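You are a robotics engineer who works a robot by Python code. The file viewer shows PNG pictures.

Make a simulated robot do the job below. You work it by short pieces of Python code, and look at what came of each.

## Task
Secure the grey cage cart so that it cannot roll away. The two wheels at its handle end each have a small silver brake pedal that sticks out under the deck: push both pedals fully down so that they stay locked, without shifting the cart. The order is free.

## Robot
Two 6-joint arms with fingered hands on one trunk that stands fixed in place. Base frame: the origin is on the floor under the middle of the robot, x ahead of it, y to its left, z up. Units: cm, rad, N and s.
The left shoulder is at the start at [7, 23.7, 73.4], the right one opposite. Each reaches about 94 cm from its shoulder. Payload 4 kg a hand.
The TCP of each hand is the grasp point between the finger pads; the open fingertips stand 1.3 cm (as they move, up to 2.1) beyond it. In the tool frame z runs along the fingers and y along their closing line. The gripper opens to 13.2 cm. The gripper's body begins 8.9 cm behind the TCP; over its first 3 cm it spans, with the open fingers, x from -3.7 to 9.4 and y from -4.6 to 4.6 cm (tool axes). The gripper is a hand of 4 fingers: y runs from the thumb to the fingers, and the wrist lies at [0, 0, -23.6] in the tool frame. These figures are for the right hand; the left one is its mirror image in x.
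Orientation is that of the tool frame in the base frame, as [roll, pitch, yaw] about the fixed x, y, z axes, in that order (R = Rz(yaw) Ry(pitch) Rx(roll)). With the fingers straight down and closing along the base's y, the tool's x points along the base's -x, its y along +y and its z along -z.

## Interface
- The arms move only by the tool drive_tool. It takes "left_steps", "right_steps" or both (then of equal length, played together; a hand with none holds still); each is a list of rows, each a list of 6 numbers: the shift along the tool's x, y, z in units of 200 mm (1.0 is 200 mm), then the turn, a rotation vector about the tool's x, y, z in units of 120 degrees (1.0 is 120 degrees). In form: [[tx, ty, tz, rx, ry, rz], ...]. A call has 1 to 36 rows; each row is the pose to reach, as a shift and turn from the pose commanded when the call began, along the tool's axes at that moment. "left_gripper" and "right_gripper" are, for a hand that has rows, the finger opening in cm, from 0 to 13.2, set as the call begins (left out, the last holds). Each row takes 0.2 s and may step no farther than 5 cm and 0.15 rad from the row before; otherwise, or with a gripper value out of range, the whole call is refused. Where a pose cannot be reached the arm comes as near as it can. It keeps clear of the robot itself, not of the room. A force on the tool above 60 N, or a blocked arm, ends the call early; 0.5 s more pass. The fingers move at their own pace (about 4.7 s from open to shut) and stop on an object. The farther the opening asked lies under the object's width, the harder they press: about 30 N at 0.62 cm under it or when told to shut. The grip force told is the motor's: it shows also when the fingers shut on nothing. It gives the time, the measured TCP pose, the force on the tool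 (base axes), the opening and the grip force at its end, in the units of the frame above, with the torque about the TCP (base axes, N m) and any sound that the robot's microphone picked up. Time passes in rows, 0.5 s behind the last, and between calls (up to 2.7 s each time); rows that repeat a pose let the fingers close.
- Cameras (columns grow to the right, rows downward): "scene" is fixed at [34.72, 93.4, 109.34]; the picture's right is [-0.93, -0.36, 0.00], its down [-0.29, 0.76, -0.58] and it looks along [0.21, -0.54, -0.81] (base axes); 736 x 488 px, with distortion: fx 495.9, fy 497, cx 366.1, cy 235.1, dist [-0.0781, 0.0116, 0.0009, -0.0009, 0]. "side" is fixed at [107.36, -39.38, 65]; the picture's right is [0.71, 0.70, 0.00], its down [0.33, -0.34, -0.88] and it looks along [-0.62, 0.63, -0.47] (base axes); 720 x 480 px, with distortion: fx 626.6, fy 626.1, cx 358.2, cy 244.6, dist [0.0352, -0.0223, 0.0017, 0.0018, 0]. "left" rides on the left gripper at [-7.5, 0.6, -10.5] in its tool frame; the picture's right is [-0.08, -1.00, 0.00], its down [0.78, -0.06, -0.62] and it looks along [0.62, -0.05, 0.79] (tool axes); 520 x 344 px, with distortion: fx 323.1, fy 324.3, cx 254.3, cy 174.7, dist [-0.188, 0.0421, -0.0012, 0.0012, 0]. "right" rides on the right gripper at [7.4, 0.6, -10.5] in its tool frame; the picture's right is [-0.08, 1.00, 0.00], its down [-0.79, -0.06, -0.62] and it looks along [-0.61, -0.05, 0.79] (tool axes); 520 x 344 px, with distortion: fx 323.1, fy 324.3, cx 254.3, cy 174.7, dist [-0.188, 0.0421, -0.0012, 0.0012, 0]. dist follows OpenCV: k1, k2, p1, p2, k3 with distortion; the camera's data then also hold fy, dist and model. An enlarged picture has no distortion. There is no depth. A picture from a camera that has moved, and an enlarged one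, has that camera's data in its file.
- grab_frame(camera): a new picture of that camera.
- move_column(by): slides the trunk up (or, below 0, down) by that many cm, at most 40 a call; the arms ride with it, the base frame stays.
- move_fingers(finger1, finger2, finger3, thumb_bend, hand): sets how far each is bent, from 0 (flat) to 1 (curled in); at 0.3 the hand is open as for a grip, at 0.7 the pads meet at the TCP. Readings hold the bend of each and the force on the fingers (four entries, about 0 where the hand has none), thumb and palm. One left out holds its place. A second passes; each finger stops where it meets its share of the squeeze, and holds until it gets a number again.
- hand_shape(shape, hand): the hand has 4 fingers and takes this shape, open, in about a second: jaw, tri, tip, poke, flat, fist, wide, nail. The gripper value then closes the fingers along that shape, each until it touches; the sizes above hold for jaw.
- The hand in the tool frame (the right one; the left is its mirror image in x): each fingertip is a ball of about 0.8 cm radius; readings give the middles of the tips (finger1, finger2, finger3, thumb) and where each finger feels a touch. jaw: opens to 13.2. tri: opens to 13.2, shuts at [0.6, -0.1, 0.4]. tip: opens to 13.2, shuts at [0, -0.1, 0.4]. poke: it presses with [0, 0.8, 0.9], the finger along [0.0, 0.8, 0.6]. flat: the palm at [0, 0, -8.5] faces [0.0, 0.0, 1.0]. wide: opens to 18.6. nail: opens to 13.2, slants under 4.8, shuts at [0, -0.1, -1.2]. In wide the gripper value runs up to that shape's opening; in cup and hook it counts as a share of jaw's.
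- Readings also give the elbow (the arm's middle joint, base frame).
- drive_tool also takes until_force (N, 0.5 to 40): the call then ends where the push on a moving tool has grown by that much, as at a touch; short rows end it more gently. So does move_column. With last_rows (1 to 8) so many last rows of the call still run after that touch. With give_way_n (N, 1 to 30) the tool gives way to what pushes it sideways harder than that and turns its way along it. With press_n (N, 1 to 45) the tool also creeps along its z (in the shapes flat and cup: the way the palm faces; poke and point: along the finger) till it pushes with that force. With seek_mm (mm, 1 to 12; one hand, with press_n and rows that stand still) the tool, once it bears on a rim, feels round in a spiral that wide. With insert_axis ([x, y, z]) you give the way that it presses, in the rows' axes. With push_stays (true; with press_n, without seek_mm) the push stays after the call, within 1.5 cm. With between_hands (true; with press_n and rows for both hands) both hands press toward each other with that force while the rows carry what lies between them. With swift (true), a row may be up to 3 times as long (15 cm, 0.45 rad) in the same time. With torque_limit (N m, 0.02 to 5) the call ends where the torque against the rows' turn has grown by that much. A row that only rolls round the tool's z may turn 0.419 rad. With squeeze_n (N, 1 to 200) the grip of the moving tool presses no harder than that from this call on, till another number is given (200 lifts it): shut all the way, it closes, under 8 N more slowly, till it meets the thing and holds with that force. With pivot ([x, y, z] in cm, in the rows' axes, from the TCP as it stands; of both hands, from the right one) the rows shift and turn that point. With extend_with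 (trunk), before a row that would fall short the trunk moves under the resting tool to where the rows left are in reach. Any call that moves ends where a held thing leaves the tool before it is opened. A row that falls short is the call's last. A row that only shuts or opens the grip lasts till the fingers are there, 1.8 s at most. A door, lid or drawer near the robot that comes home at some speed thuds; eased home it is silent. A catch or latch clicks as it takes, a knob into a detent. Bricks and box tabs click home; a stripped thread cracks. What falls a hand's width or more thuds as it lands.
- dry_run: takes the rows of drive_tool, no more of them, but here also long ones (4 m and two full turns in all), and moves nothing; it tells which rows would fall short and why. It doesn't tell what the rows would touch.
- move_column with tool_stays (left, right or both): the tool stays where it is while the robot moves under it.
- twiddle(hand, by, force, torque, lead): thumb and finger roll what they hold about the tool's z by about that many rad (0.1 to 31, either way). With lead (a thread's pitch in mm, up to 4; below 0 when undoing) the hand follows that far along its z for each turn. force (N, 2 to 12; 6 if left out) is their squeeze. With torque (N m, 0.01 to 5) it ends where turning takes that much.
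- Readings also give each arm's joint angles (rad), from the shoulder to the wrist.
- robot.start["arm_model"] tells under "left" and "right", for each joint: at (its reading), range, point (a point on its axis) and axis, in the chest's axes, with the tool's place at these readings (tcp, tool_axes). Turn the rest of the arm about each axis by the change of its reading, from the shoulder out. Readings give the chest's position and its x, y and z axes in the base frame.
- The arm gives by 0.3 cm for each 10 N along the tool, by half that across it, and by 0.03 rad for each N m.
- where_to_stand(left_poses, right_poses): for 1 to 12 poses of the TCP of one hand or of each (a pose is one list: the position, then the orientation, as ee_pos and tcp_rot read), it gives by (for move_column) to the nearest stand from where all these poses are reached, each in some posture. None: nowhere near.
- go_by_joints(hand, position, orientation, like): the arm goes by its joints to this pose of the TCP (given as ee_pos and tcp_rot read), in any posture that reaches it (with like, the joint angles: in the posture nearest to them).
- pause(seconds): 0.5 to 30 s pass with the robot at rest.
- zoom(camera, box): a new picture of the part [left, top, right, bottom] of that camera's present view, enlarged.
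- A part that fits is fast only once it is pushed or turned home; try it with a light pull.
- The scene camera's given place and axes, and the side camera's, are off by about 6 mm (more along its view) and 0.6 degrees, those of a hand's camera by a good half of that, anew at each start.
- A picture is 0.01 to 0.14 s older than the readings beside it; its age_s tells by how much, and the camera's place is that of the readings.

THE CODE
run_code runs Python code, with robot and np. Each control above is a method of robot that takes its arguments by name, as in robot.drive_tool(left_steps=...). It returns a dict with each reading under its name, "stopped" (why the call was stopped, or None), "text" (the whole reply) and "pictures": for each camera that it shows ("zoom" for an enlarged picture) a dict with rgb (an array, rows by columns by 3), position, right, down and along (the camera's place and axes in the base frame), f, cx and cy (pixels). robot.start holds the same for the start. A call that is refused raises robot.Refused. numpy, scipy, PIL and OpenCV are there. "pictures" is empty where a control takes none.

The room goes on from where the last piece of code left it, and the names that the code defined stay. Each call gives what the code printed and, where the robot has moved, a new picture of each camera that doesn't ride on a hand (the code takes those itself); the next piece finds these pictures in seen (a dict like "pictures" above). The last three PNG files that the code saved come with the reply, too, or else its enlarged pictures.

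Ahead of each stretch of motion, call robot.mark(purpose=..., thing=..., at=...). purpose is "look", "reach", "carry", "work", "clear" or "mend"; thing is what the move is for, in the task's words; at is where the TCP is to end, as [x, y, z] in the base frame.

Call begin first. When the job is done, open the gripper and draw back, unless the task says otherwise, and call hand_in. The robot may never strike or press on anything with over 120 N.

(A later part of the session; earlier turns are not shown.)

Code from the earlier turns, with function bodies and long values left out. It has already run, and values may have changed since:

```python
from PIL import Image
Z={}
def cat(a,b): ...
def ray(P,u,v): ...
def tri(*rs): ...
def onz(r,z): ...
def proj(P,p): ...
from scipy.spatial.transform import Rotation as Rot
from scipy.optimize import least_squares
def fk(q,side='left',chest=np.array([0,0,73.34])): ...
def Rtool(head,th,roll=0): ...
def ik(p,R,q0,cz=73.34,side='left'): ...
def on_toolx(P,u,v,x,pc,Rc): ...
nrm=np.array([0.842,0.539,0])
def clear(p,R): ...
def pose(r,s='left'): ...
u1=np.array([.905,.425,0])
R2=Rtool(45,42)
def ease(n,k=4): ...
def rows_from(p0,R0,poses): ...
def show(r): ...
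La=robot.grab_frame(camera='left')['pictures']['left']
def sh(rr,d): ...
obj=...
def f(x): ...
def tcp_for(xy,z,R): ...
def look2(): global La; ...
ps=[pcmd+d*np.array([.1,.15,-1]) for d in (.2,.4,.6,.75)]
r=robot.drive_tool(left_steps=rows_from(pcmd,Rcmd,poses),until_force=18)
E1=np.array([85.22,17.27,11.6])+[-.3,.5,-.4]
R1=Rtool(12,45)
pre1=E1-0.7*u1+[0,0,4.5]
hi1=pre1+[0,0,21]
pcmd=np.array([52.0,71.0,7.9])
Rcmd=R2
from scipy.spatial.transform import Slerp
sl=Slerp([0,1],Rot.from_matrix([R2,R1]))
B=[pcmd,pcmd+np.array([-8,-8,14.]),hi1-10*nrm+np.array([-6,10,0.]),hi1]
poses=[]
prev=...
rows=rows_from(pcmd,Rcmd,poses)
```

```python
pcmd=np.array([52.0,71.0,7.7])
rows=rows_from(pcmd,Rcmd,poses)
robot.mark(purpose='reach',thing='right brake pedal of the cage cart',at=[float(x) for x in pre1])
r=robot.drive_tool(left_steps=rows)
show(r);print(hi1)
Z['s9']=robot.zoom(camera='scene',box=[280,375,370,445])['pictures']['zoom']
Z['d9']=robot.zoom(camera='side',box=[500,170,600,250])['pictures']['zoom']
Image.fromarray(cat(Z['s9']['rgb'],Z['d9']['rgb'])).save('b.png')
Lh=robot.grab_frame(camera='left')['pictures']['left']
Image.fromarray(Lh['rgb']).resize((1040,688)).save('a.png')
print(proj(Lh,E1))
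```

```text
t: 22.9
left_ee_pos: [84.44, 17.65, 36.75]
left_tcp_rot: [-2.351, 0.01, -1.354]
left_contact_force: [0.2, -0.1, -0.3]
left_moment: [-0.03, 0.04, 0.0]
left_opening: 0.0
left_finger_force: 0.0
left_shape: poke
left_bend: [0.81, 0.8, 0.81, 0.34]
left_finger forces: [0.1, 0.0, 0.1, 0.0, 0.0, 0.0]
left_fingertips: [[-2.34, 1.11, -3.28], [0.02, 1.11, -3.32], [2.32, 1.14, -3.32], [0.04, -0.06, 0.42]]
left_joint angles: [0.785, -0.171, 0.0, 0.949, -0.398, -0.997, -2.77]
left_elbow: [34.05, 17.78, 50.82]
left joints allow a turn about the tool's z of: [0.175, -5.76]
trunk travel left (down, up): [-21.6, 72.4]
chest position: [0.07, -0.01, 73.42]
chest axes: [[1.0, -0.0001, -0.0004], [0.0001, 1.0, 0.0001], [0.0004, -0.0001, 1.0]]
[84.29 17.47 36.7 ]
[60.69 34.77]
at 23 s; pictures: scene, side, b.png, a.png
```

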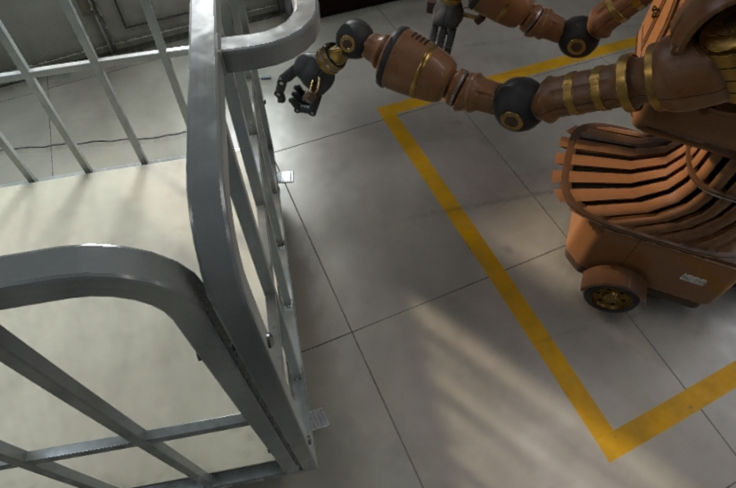

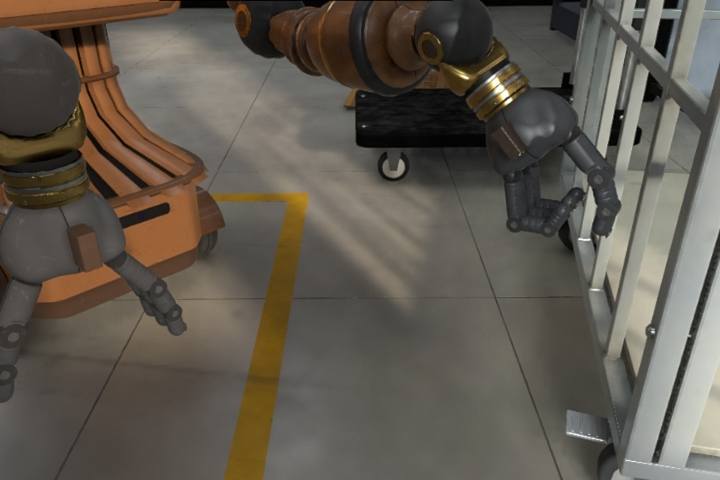

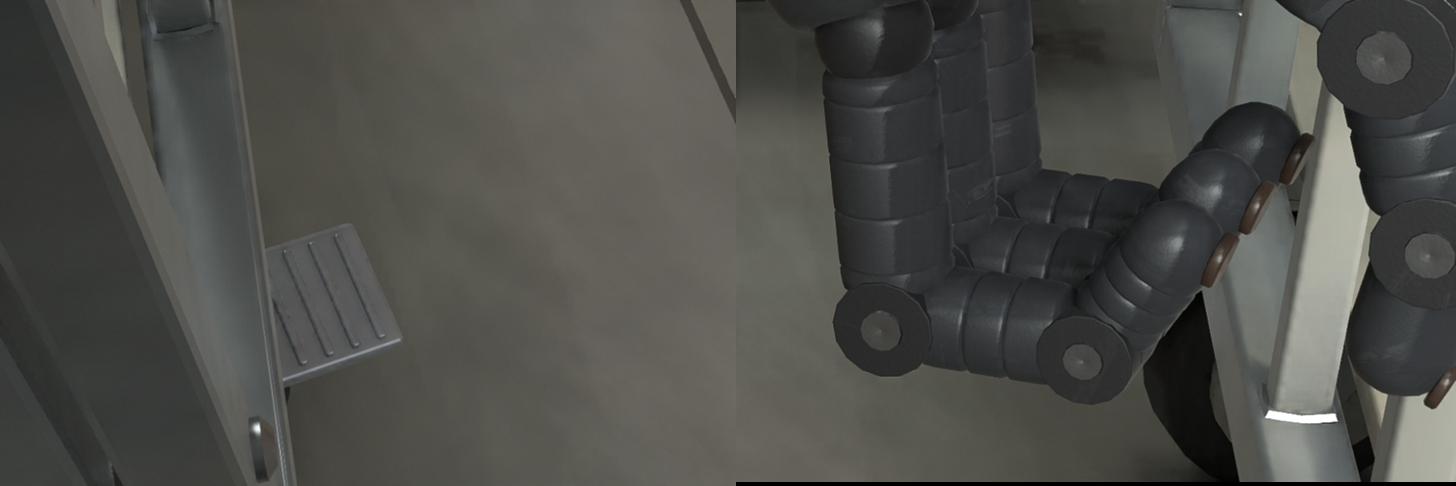

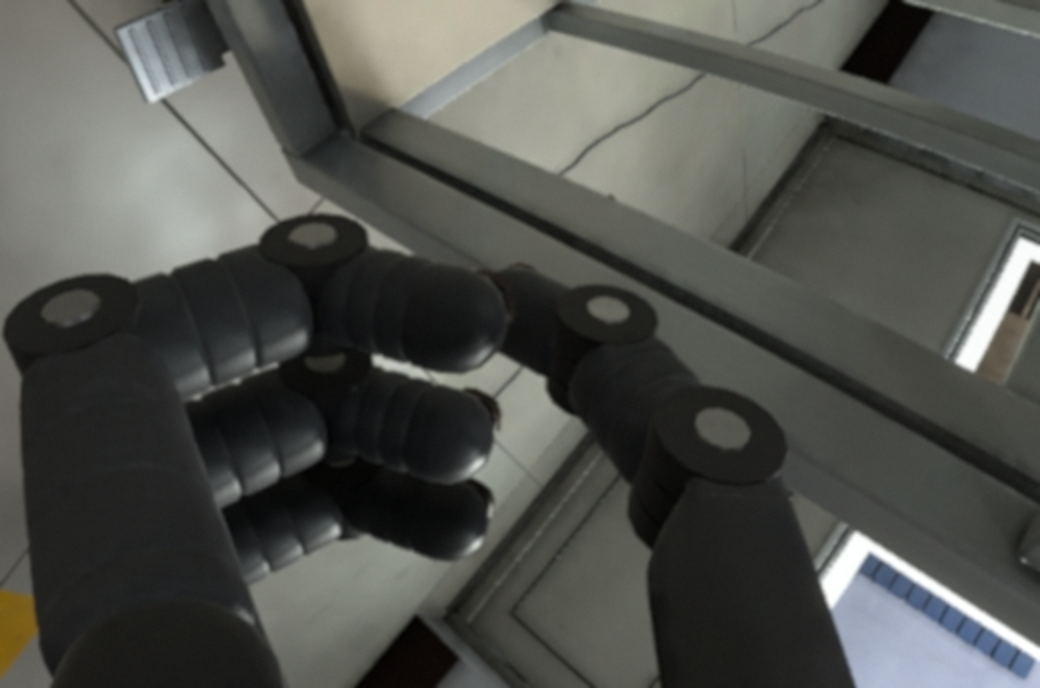

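```python
robot.mark(purpose='reach',thing='right brake pedal of the cage cart',at=[float(x) for x in pre1])
r=robot.move_column(by=-21)
print(r['text'])
def look1():
    global La
    La=robot.grab_frame(camera='left')['pictures']['left']
    Z['la']=robot.zoom(camera='left',box=[160,10,400,170])['pictures']['zoom']
    Z['s8']=robot.zoom(camera='scene',box=[250,135,340,205])['pictures']['zoom']
    Z['d8']=robot.zoom(camera='side',box=[490,350,660,480])['pictures']['zoom']
    Image.fromarray(cat(Z['la']['rgb'],La['rgb'])).save('a.png')
    Image.fromarray(cat(Z['s8']['rgb'],Z['d8']['rgb'])).save('b.png')
look1()
```

```text
t: 25.9
left_ee_pos: [84.62, 17.65, 15.81]
left_tcp_rot: [-2.351, 0.009, -1.355]
left_contact_force: [-0.8, 0.3, -0.7]
left_moment: [0.01, -0.01, 0.03]
left_opening: 0.0
left_finger_force: 0.1
left_shape: poke
left_bend: [0.81, 0.8, 0.81, 0.34]
left_finger forces: [0.0, 0.0, 0.0, 0.0, 0.0, 0.0]
left_fingertips: [[-2.34, 1.11, -3.28], [0.02, 1.11, -3.32], [2.32, 1.14, -3.32], [0.04, -0.06, 0.42]]
left_joint angles: [0.785, -0.169, 0.0, 0.951, -0.394, -0.997, -2.772]
left_elbow: [34.29, 17.91, 29.52]
right_ee_pos: [57.92, -23.58, 8.85]
right_tcp_rot: [-3.141, 0.0, -3.141]
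right_contact_force: [0.4, 0.3, -0.2]
right_moment: [0.0, -0.03, 0.01]
right_opening: 13.19
right_finger_force: 0.0
right_shape: jaw
right_bend: [0.3, 0.3, 0.3, 0.3]
right_finger forces: [0.0, 0.0, 0.1, 0.0, 0.1, 0.0]
right_fingertips: [[2.35, 7.37, 0.54], [0.02, 7.47, 0.54], [-2.32, 7.3, 0.54], [-0.04, -7.46, 0.35]]
right_joint angles: [0.45, 0.0, 0.0, 1.539, -0.002, -1.99, -1.571]
right_elbow: [25.37, -23.61, 21.15]
trunk travel left (down, up): [-0.6, 93.4]
chest position: [-0.03, 0.02, 52.34]
chest axes: [[1.0, -0.0001, -0.0004], [0.0001, 1.0, 0.0], [0.0004, 0.0, 1.0]]
at 26 s; pictures: scene, side, a.png, b.png
```

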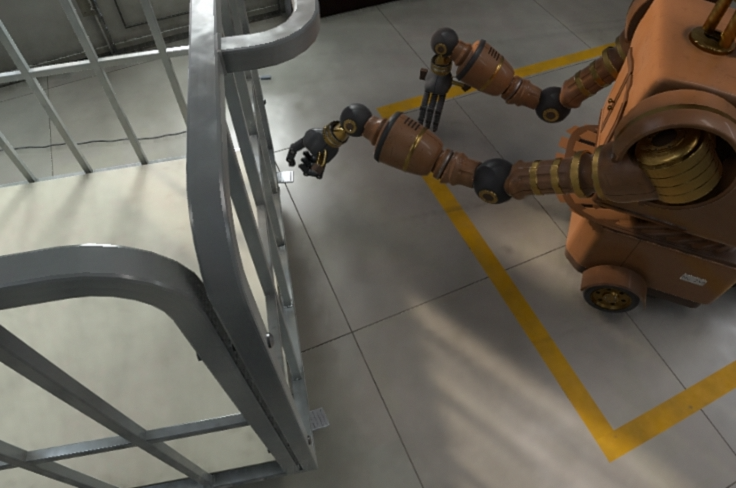

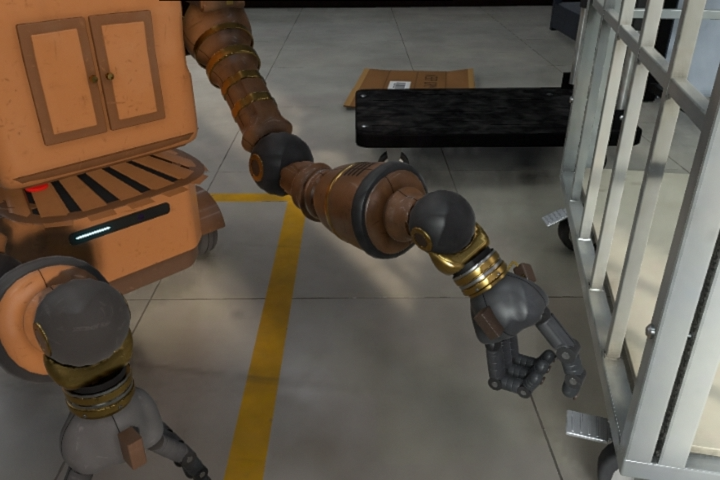

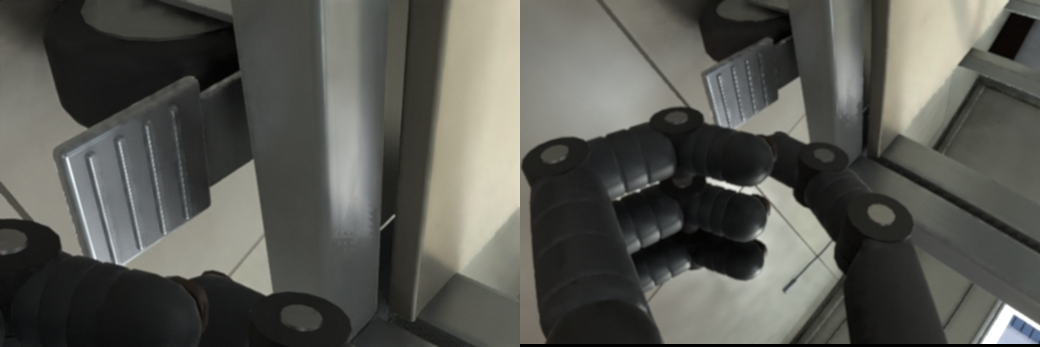

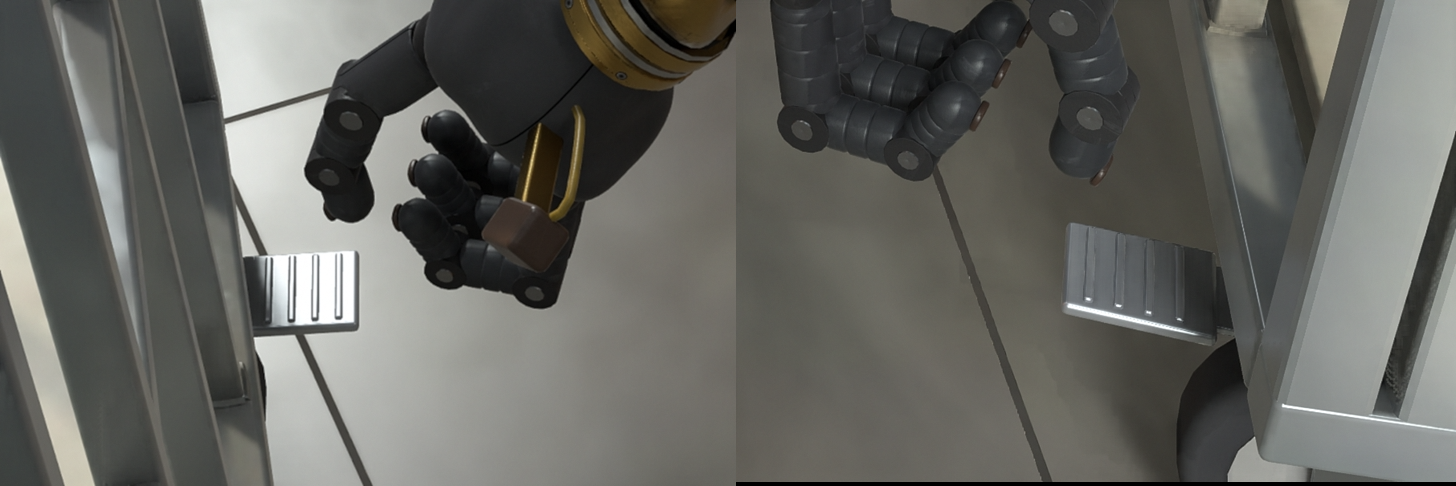

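```python
pa,Ra=pose(r);xt=Ra[:,0]
for nm,a,b,c,w in [('j2',(329,177),(354,119),(303,153),.92),('j1',(350,121),(327,23),(360,213),1.0),('DIP',(444,275),(171,161),(155,118),3.2),('PIP',(535,293),(65,130),(34,154),3.3)]:
    p,e=tri(sh(ray(Z['s8'],*a),xt*w),sh(ray(Z['d8'],*b),-xt*w))
    print(nm,p,Ra.T@(p-pa),e,'handcam',on_toolx(La,*c,-w,pa,Ra))
tp=tri(ray(Z['s8'],351,200),ray(Z['d8'],342,151));tip=pa+Ra@np.array(r['left_fingertips'][3]);print('tip',tp,tip,tip-tp[0])
print('E1 corrected',np.array([85.22,17.27,11.6])+tip-tp[0])
pix=np.array([[91,155],[115,264],[120,139],[141,248],[147,123],[165,233],[174,108],[189,219],[59,150]],float)
def f(x):
    Rz=Rot.from_euler('z',x[3]).as_matrix()
    return np.concatenate([proj(Z['la'],x[:3]+Rz@o)-p for o,p in zip(obj,pix)])
s=least_squares(f,np.r_[E1,.44]);print(s.x,np.degrees(s.x[3]),s.fun)
```

```text
j2 [85.31 17.02 18.17] [ 0.74 -2.06 -1.28] [0.43, 0.43] handcam [-0.92 -1.59 -0.44]
j1 [84.09 16.77 21.31] [ 0.7  -3.42 -4.37] [0.4, 0.4] handcam [-1.   -2.95 -3.55]
DIP [80.78 16.06 16.05] [ 0.73  2.7  -3.08] [0.44, 0.44] handcam [-3.2   3.07 -2.63]
PIP [77.44 15.37 15.77] [ 0.69  5.3  -5.31] [0.45, 0.45] handcam [-3.3   5.46 -4.71]
tip (array([85.  , 16.96, 16.07]), [0.46, 0.46]) [84.96 17.69 15.56] [-0.04  0.73 -0.52]
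E1 corrected [85.18 18.   11.08]
[85.24 17.96 10.85  0.44] 25.06888158658793 [-1.27 -1.41  0.76  1.09 -0.63 -1.35 -0.2   0.75  0.49 -0.47 -0.28  0.14
  0.19  0.17 -1.42 -0.78  2.08  1.91]
at 26 s; pictures: none, as the robot has not moved
```

```python
E1=np.array([85.2,18.0,11.05]);c1=E1+1.5*u1
pcmd=np.array([84.55,17.65,15.78]);Rcmd=R1
tgt=tcp_for(c1,13.1,R1)
ps=[pcmd+(tgt-pcmd)*np.array([a,a,b]) for a,b in [(.25,.15),(.55,.35),(.8,.55),(.95,.78),(1,1)]]
for z in np.arange(12.8,6.7,-.25):
    ps.append(tcp_for(c1,z,R1)+[np.interp(z,[6.8,8.0,9.3,11.7],[0,-.25,-.3,0]),0,0])
poses=[(p,R1) for p in ps]
rows=rows_from(pcmd,Rcmd,poses)
t=robot.dry_run(left_steps=rows)['text'];print(t)
if t.startswith('every row'):
    robot.mark(purpose='work',thing='right brake pedal of the cage cart',at=[float(x) for x in ps[-1]])
    r=robot.drive_tool(left_steps=rows,until_force=40)
    show(r);print(ps[-1],r['stopped'])
    look1()
```

```text
every row is in reach
left fingertips at the last pose, as now bent (base frame): [[82.8, 20.2, 8.6], [83.3, 18.0, 8.6], [83.7, 15.7, 8.6], [86.7, 18.7, 6.8]]
t: 32.7
left_ee_pos: [86.53, 18.54, 8.76]
left_tcp_rot: [-2.338, 0.017, -1.351]
left_contact_force: [-17.4, 2.2, 28.7]
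left_moment: [0.18, 0.24, 0.08]
left_opening: 0.0
left_finger_force: 0.0
left_shape: poke
left_bend: [0.81, 0.8, 0.81, 0.93]
left_finger forces: [0.0, 0.1, 0.1, 0.0, 33.2, 0.0]
left_fingertips: [[-2.34, 1.11, -3.28], [0.02, 1.11, -3.32], [2.32, 1.14, -3.32], [-0.02, 0.45, 0.03]]
left_touch: [-, -, -, [-0.63, 0.78, 0.92]]
left_joint angles: [0.911, -0.134, 0.0, 0.51, -0.48, -0.696, -2.601]
left_elbow: [37.16, 18.92, 33.01]
left joints allow a turn about the tool's z of: [0.349, -5.585]
trunk travel left (down, up): [-0.6, 93.4]
chest position: [-0.17, -0.05, 52.28]
chest axes: [[1.0, -0.0002, 0.0039], [0.0001, 1.0, 0.001], [-0.0039, -0.001, 1.0]]
heard: click
[86.31 18.58  7.08] None
at 33 s; pictures: scene, side, a.png, b.png
```

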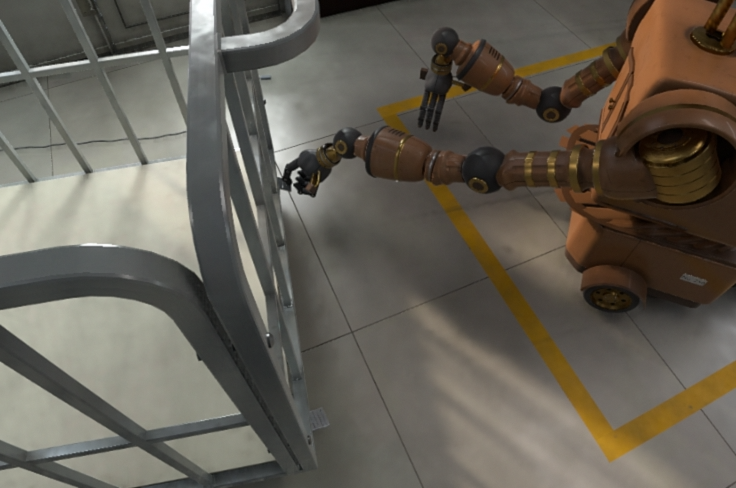

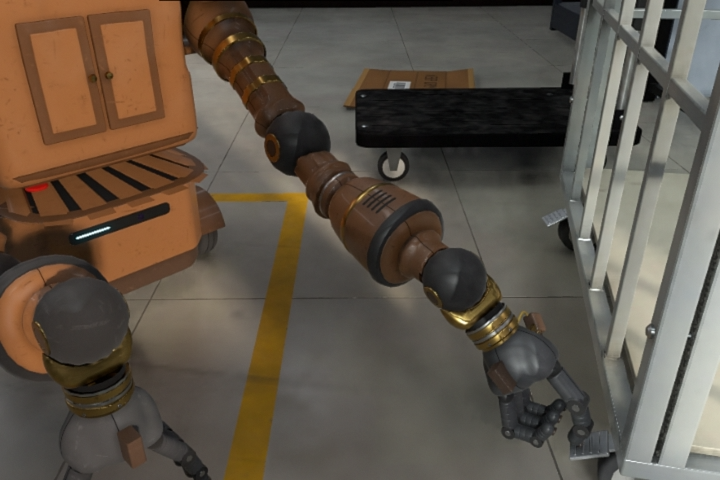

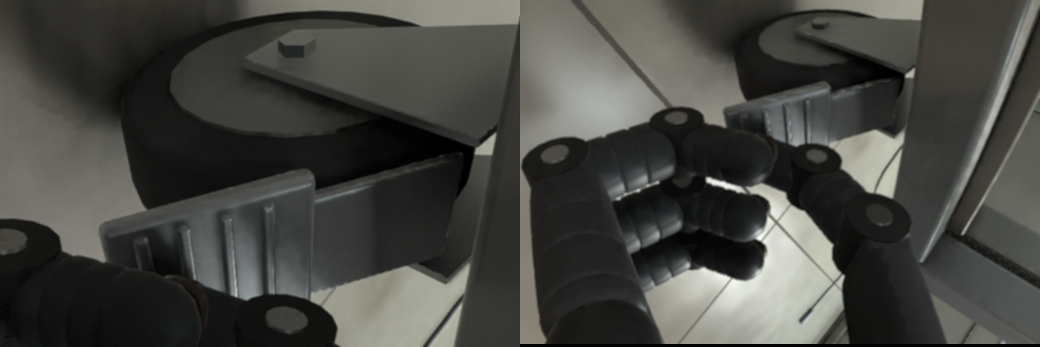

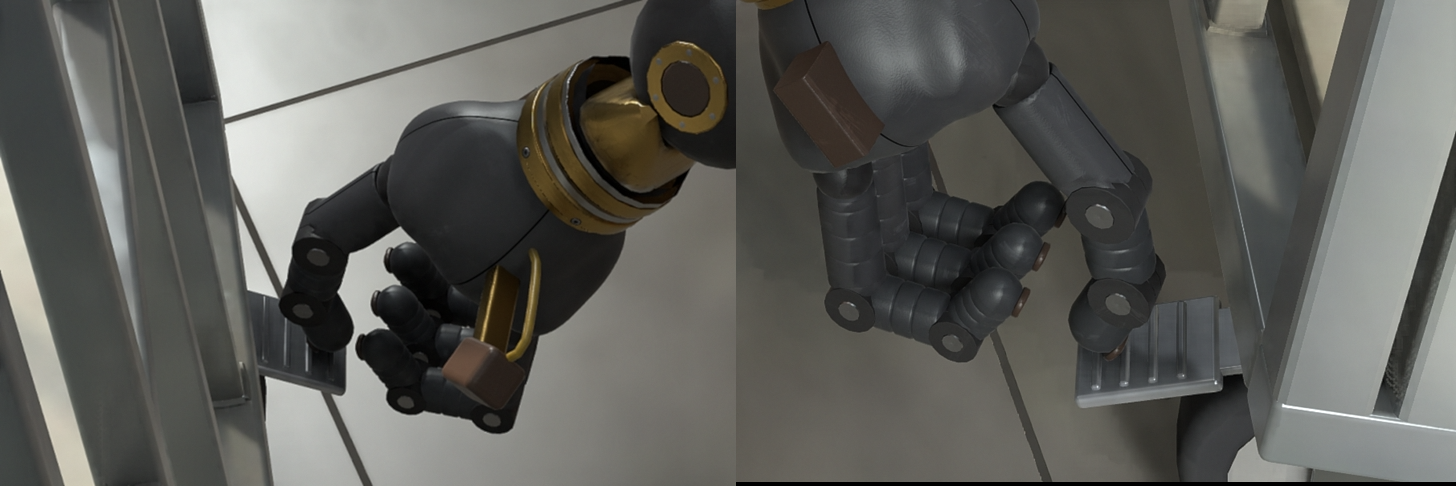

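```python
pcmd,Rcmd=poses[-1]
end=np.array([68.,18.,24.])
B=[pcmd,pcmd+np.array([-4,-1.5,7.]),end+np.array([6,0,-3.]),end]
poses=[((1-s)**3*B[0]+3*s*(1-s)**2*B[1]+3*s*s*(1-s)*B[2]+s**3*B[3],R1) for s in ease(13,5)]
rows=rows_from(pcmd,Rcmd,poses)
t=robot.dry_run(left_steps=rows)['text'];print(t)
if t.startswith('every row'):
    robot.mark(purpose='clear',thing='right brake pedal of the cage cart',at=[float(x) for x in end])
    r=robot.drive_tool(left_steps=rows)
    show(r)
    for nm,cam,box in [('s1e','scene',[255,150,315,200]),('s2e','scene',[290,385,350,435]),('d1e','side',[545,390,645,470]),('d2e','side',[525,185,585,235])]:
        Z[nm]=robot.zoom(camera=cam,box=box)['pictures']['zoom']
    Image.fromarray(cat(Z['s1e']['rgb'],Z['d1e']['rgb'])).save('p1.png')
    Image.fromarray(cat(Z['s2e']['rgb'],Z['d2e']['rgb'])).save('p2.png')
```

```text
left hand would fall short: row 8, 9, 10, 11, 12, 13 (row 8: the arm would meet the robot's body; short by 1.8 cm and 0.0 rad; the last pose is in reach with the trunk moved by 40.0 cm; with extend_with the robot looks for a place from which the rows are in reach)
left fingertips at the last pose, as now bent (base frame): [[64.4, 19.4, 25.4], [64.9, 17.2, 25.4], [65.4, 14.9, 25.4], [67.7, 17.8, 23.6]]
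at 33 s; pictures: scene, side
```

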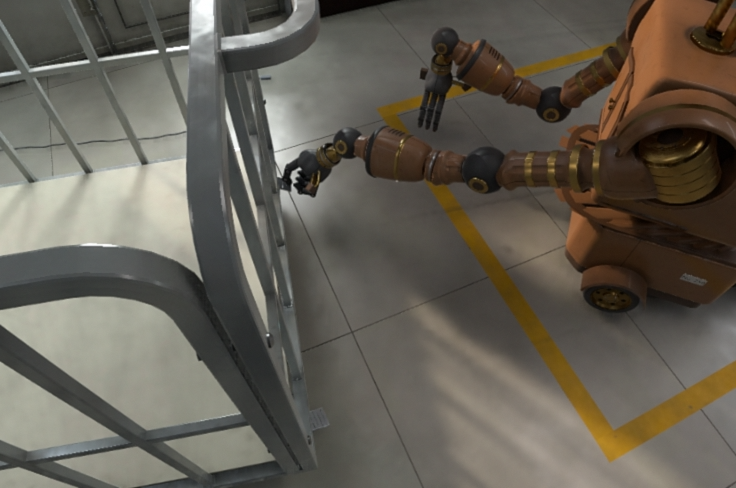

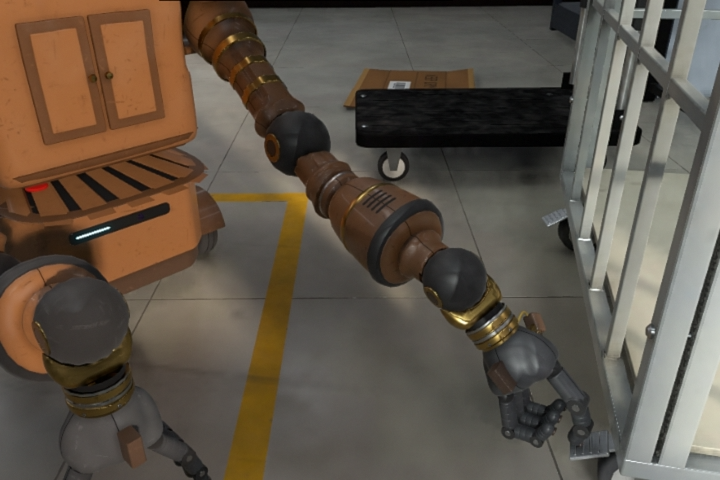

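```python
for end,head in [((68,27,19),12),((66,30,19),14),((70,25,18),10),((64,32,19),18)]:
    end=np.array(end,float);Re=Rtool(head,45);sl=Slerp([0,1],Rot.from_matrix([R1,Re]))
    B=[pcmd,pcmd+np.array([-4,0,7.]),end+np.array([6,-3.5,-2.]),end]
    ps_=[((1-s)**3*B[0]+3*s*(1-s)**2*B[1]+3*s*s*(1-s)*B[2]+s**3*B[3],sl(min(s,1)).as_matrix()) for s in ease(14,5)]
    q,_=ik(end,Re,[.3,0,0,1.2,0,-.9,-2.7],cz=52.3)
    print(end,head,q,fk(q,chest=np.array([0,0,52.3]))[2][3],clear(end,Re)[0].min(),robot.dry_run(left_steps=rows_from(pcmd,Rcmd,ps_))['text'].split('\n')[0])
```

```text
[68. 27. 19.] 12 [ 0.33 -0.    0.    1.83 -0.15 -1.39 -2.97] [21.48 23.52 19.4 ] 12.092515547708672 every row is in reach
[66. 30. 19.] 14 [ 0.28  0.08  0.    1.89 -0.1  -1.41 -2.91] [19.91 26.63 18.89] 12.157029313154894 left hand would fall short: row 12, 13, 14 (row 12: the arm would meet the robot's body; short by 1.6 cm and 0.0 rad; the last pose is in reach with the trunk moved by 15.0 cm; with extend_with the robot looks for a place from which the rows are in reach)
[70. 25. 18.] 10 [ 0.36 -0.05  0.    1.75 -0.17 -1.33 -3.  ] [22.58 21.98 19.96] 11.489243604993376 every row is in reach
[64. 32. 19.] 18 [ 0.24  0.12  0.    1.95 -0.11 -1.44 -2.84] [18.46 28.04 18.51] 12.758794130301212 left hand would fall short: row 10, 11, 12, 13, 14 (row 10: the arm would meet the robot's body; short by 0.4 cm and 0.0 rad; the last pose is in reach with the trunk moved by 15.0 cm; with extend_with the robot looks for a place from which the rows are in reach)
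at 33 s; pictures: scene, side
```

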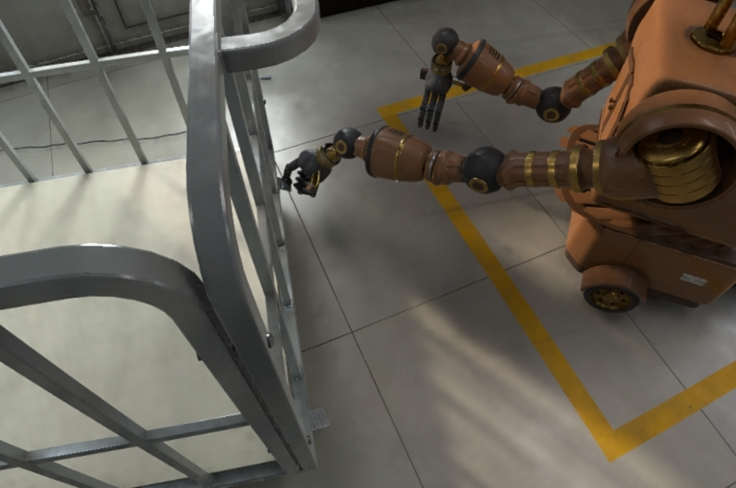

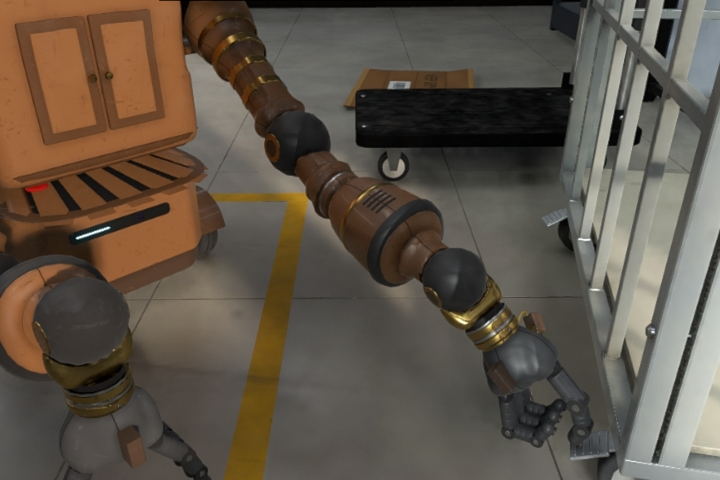

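```python
Re=Rtool(14,22);end=np.array([54,24,38.5])+23.6*Re[:,2]
sl=Slerp([0,1],Rot.from_matrix([R1,Re]))
B=[pcmd,pcmd+np.array([-4,0,7.]),end+np.array([8,-3.5,0.]),end]
poses=[((1-s)**3*B[0]+3*s*(1-s)**2*B[1]+3*s*s*(1-s)*B[2]+s**3*B[3],sl(min(s,1)**2).as_matrix()) for s in ease(15,5)]
q,_=ik(end,Re,[.3,0,0,1.2,0,-.9,-2.7],cz=52.3);print(end,q,fk(q,chest=np.array([0,0,52.3]))[2][3],[round(clear(*p)[0].min(),1) for p in poses])
rows=rows_from(pcmd,Rcmd,poses)
t=robot.dry_run(left_steps=rows)['text'];print(t)
if t.startswith('every row'):
    robot.mark(purpose='clear',thing='right brake pedal of the cage cart',at=[float(x) for x in end])
    r=robot.drive_tool(left_steps=rows)
    show(r)
    for nm,cam,box in [('s1e','scene',[255,150,315,200]),('s2e','scene',[290,385,350,435]),('d1e','side',[545,390,645,470]),('d2e','side',[525,185,585,235])]:
        Z[nm]=robot.zoom(camera=cam,box=box)['pictures']['zoom']
    Image.fromarray(cat(Z['s1e']['rgb'],Z['d1e']['rgb'])).save('p1.png')
    Image.fromarray(cat(Z['s2e']['rgb'],Z['d2e']['rgb'])).save('p2.png')
```

```text
[62.58 26.14 16.62] [ 0.42  0.01  0.    1.78 -0.08 -1.83 -2.94] [24.55 24.06 20.94] [np.float64(1.4), np.float64(1.8), np.float64(2.5), np.float64(3.4), np.float64(4.7), np.float64(6.2), np.float64(7.7), np.float64(9.2), np.float64(10.8), np.float64(12.3), np.float64(13.7), np.float64(14.7), np.float64(15.3), np.float64(15.8), np.float64(16.0)]
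every row is in reach
left fingertips at the last pose, as now bent (base frame): [[59.8, 27.7, 19.2], [60.3, 25.5, 19.2], [60.9, 23.2, 19.2], [62.2, 25.9, 16.4]]
t: 36.1
left_ee_pos: [62.54, 25.98, 16.58]
left_tcp_rot: [-2.749, 0.007, -1.327]
left_contact_force: [0.4, -0.5, 0.4]
left_moment: [-0.02, -0.01, 0.01]
left_opening: 0.0
left_finger_force: 0.1
left_shape: poke
left_bend: [0.81, 0.8, 0.81, 0.34]
left_finger forces: [0.1, 0.0, 0.1, 0.0, 0.1, 0.0]
left_fingertips: [[-2.34, 1.11, -3.28], [0.02, 1.11, -3.32], [2.32, 1.14, -3.32], [0.08, 0.07, 0.39]]
left_joint angles: [0.417, 0.002, 0.0, 1.785, -0.103, -1.82, -2.944]
left_elbow: [24.18, 23.94, 20.79]
left joints allow a turn about the tool's z of: [0.0, -5.934]
trunk travel left (down, up): [-0.6, 93.4]
chest position: [-0.05, -0.05, 52.27]
chest axes: [[1.0, -0.0002, -0.0004], [0.0002, 1.0, 0.0], [0.0004, 0.0, 1.0]]
at 36 s; pictures: scene, side, p1.png, p2.png
```

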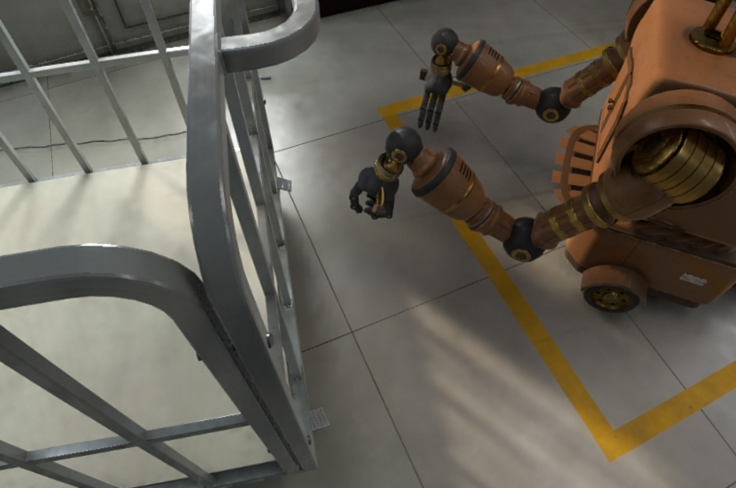

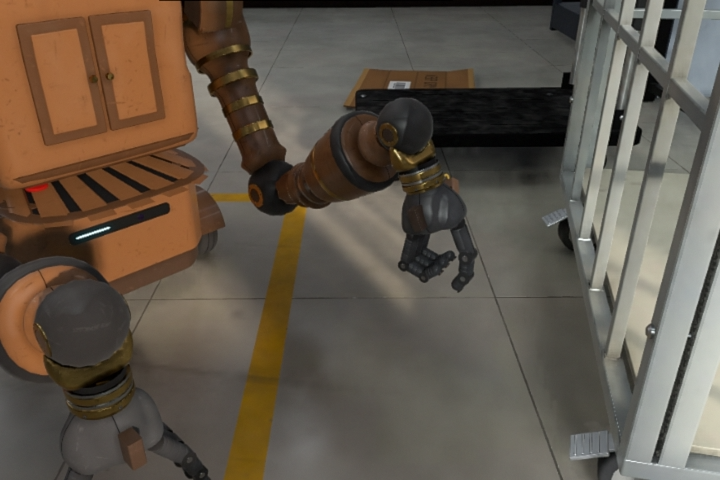

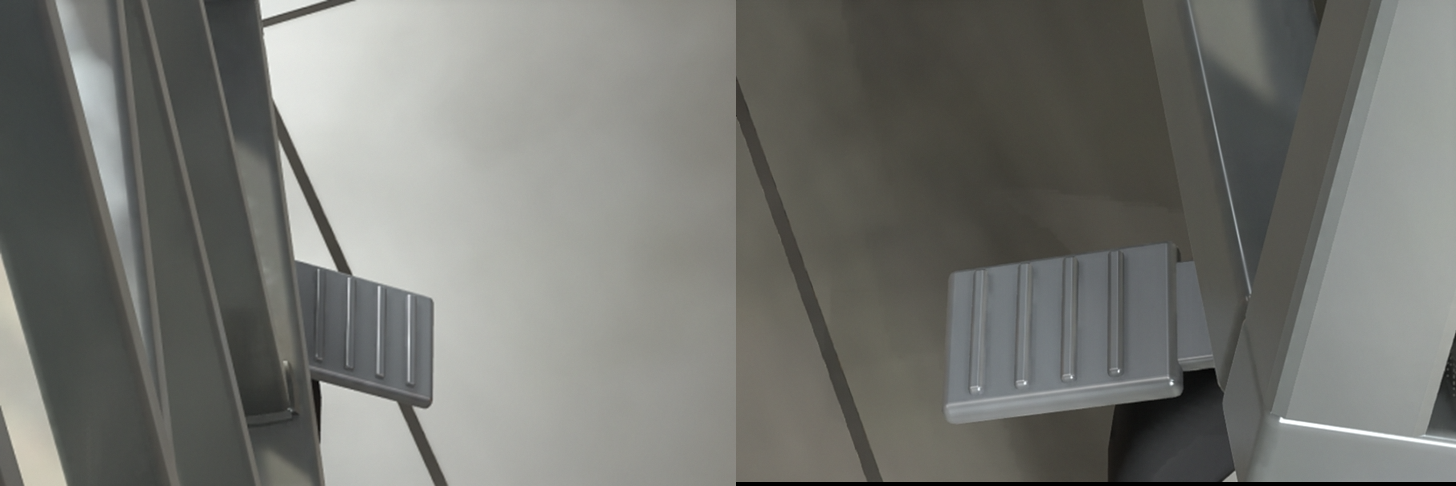

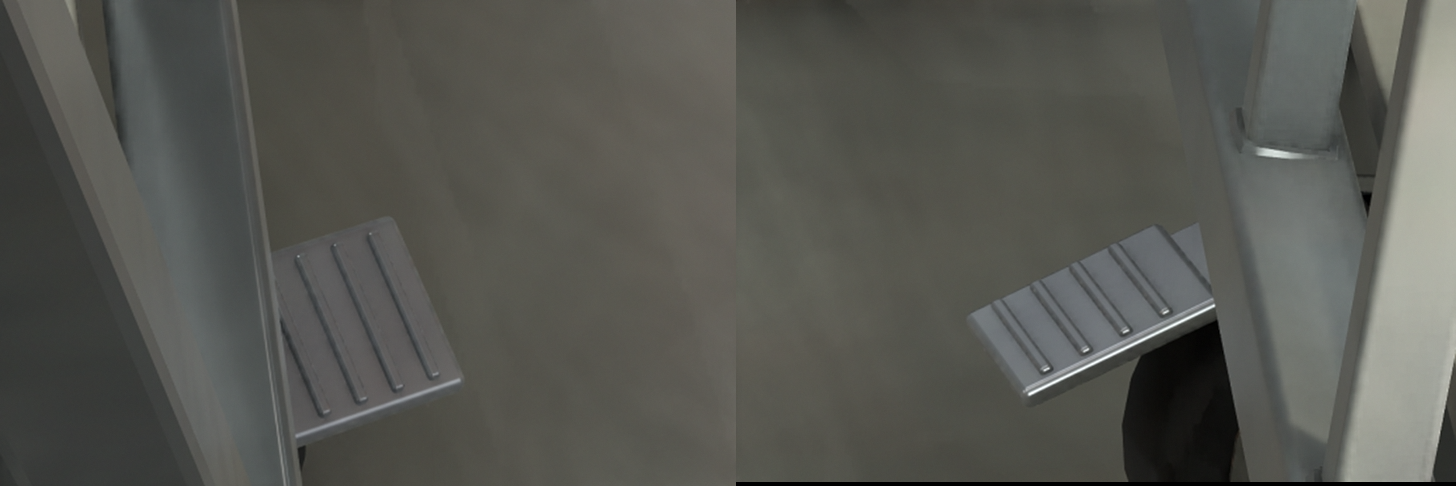

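```python
a=tri(ray(Z['s1e'],411,383),ray(Z['d1e'],244,271))[0];b=tri(ray(Z['s1e'],318,358),ray(Z['d1e'],380,251))[0]
print('right',a,b,np.degrees(np.arcsin((b-a)[2]/np.linalg.norm(b-a))))
a=tri(ray(Z['s2e'],434,376),ray(Z['d2e'],260,300))[0];b=tri(ray(Z['s2e'],324,413),ray(Z['d2e'],379,245))[0]
print('left',a,b,np.degrees(np.arcsin((b-a)[2]/np.linalg.norm(b-a))))
robot.mark(purpose='clear',thing='cage cart',at=[float(x) for x in end])
r=robot.hand_shape(shape='jaw',hand='left');show(r)
```

```text
right [85.81 19.32  8.14] [87.97 20.36  9.44] 28.581931882339656
left [51.62 71.77  8.17] [53.25 73.52  9.43] 27.71786567929752
t: 37.0
left_ee_pos: [62.57, 25.96, 16.57]
left_tcp_rot: [-2.749, 0.007, -1.327]
left_contact_force: [-1.6, 0.8, 0.5]
left_moment: [0.02, 0.0, -0.01]
left_opening: 13.19
left_finger_force: 0.1
left_shape: jaw
left_bend: [0.3, 0.31, 0.3, 0.31]
left_finger forces: [0.0, 0.1, 0.0, 0.1, 0.0, 0.0]
left_fingertips: [[-2.35, 7.31, 0.63], [0.02, 7.25, 0.58], [2.3, 7.26, 0.58], [0.06, -6.96, 0.6]]
left_joint angles: [0.417, 0.0, 0.0, 1.784, -0.103, -1.82, -2.944]
left_elbow: [24.18, 23.94, 20.79]
trunk travel left (down, up): [-0.6, 93.4]
chest position: [-0.05, -0.05, 52.27]
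chest axes: [[1.0, -0.0002, -0.0003], [0.0002, 1.0, 0.0], [0.0003, 0.0, 1.0]]
at 37 s; pictures: scene, side
```

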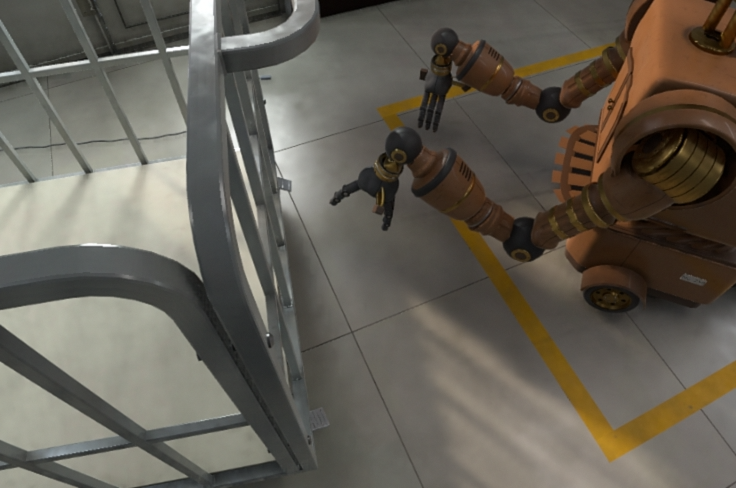

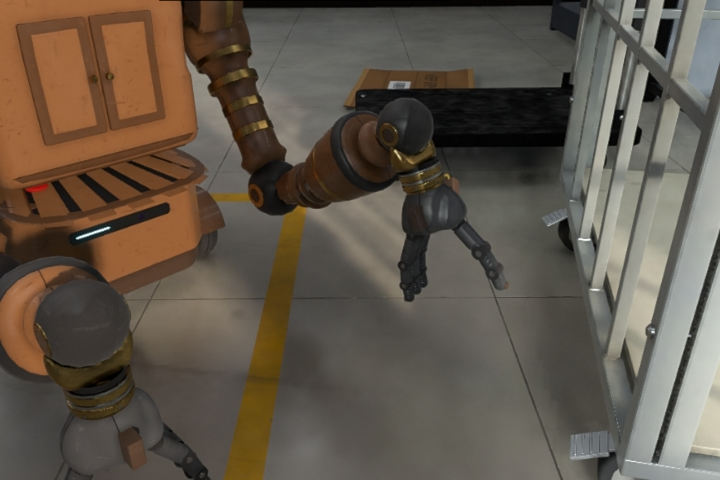

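Request:
hand_in()

```text
Handed in.
```

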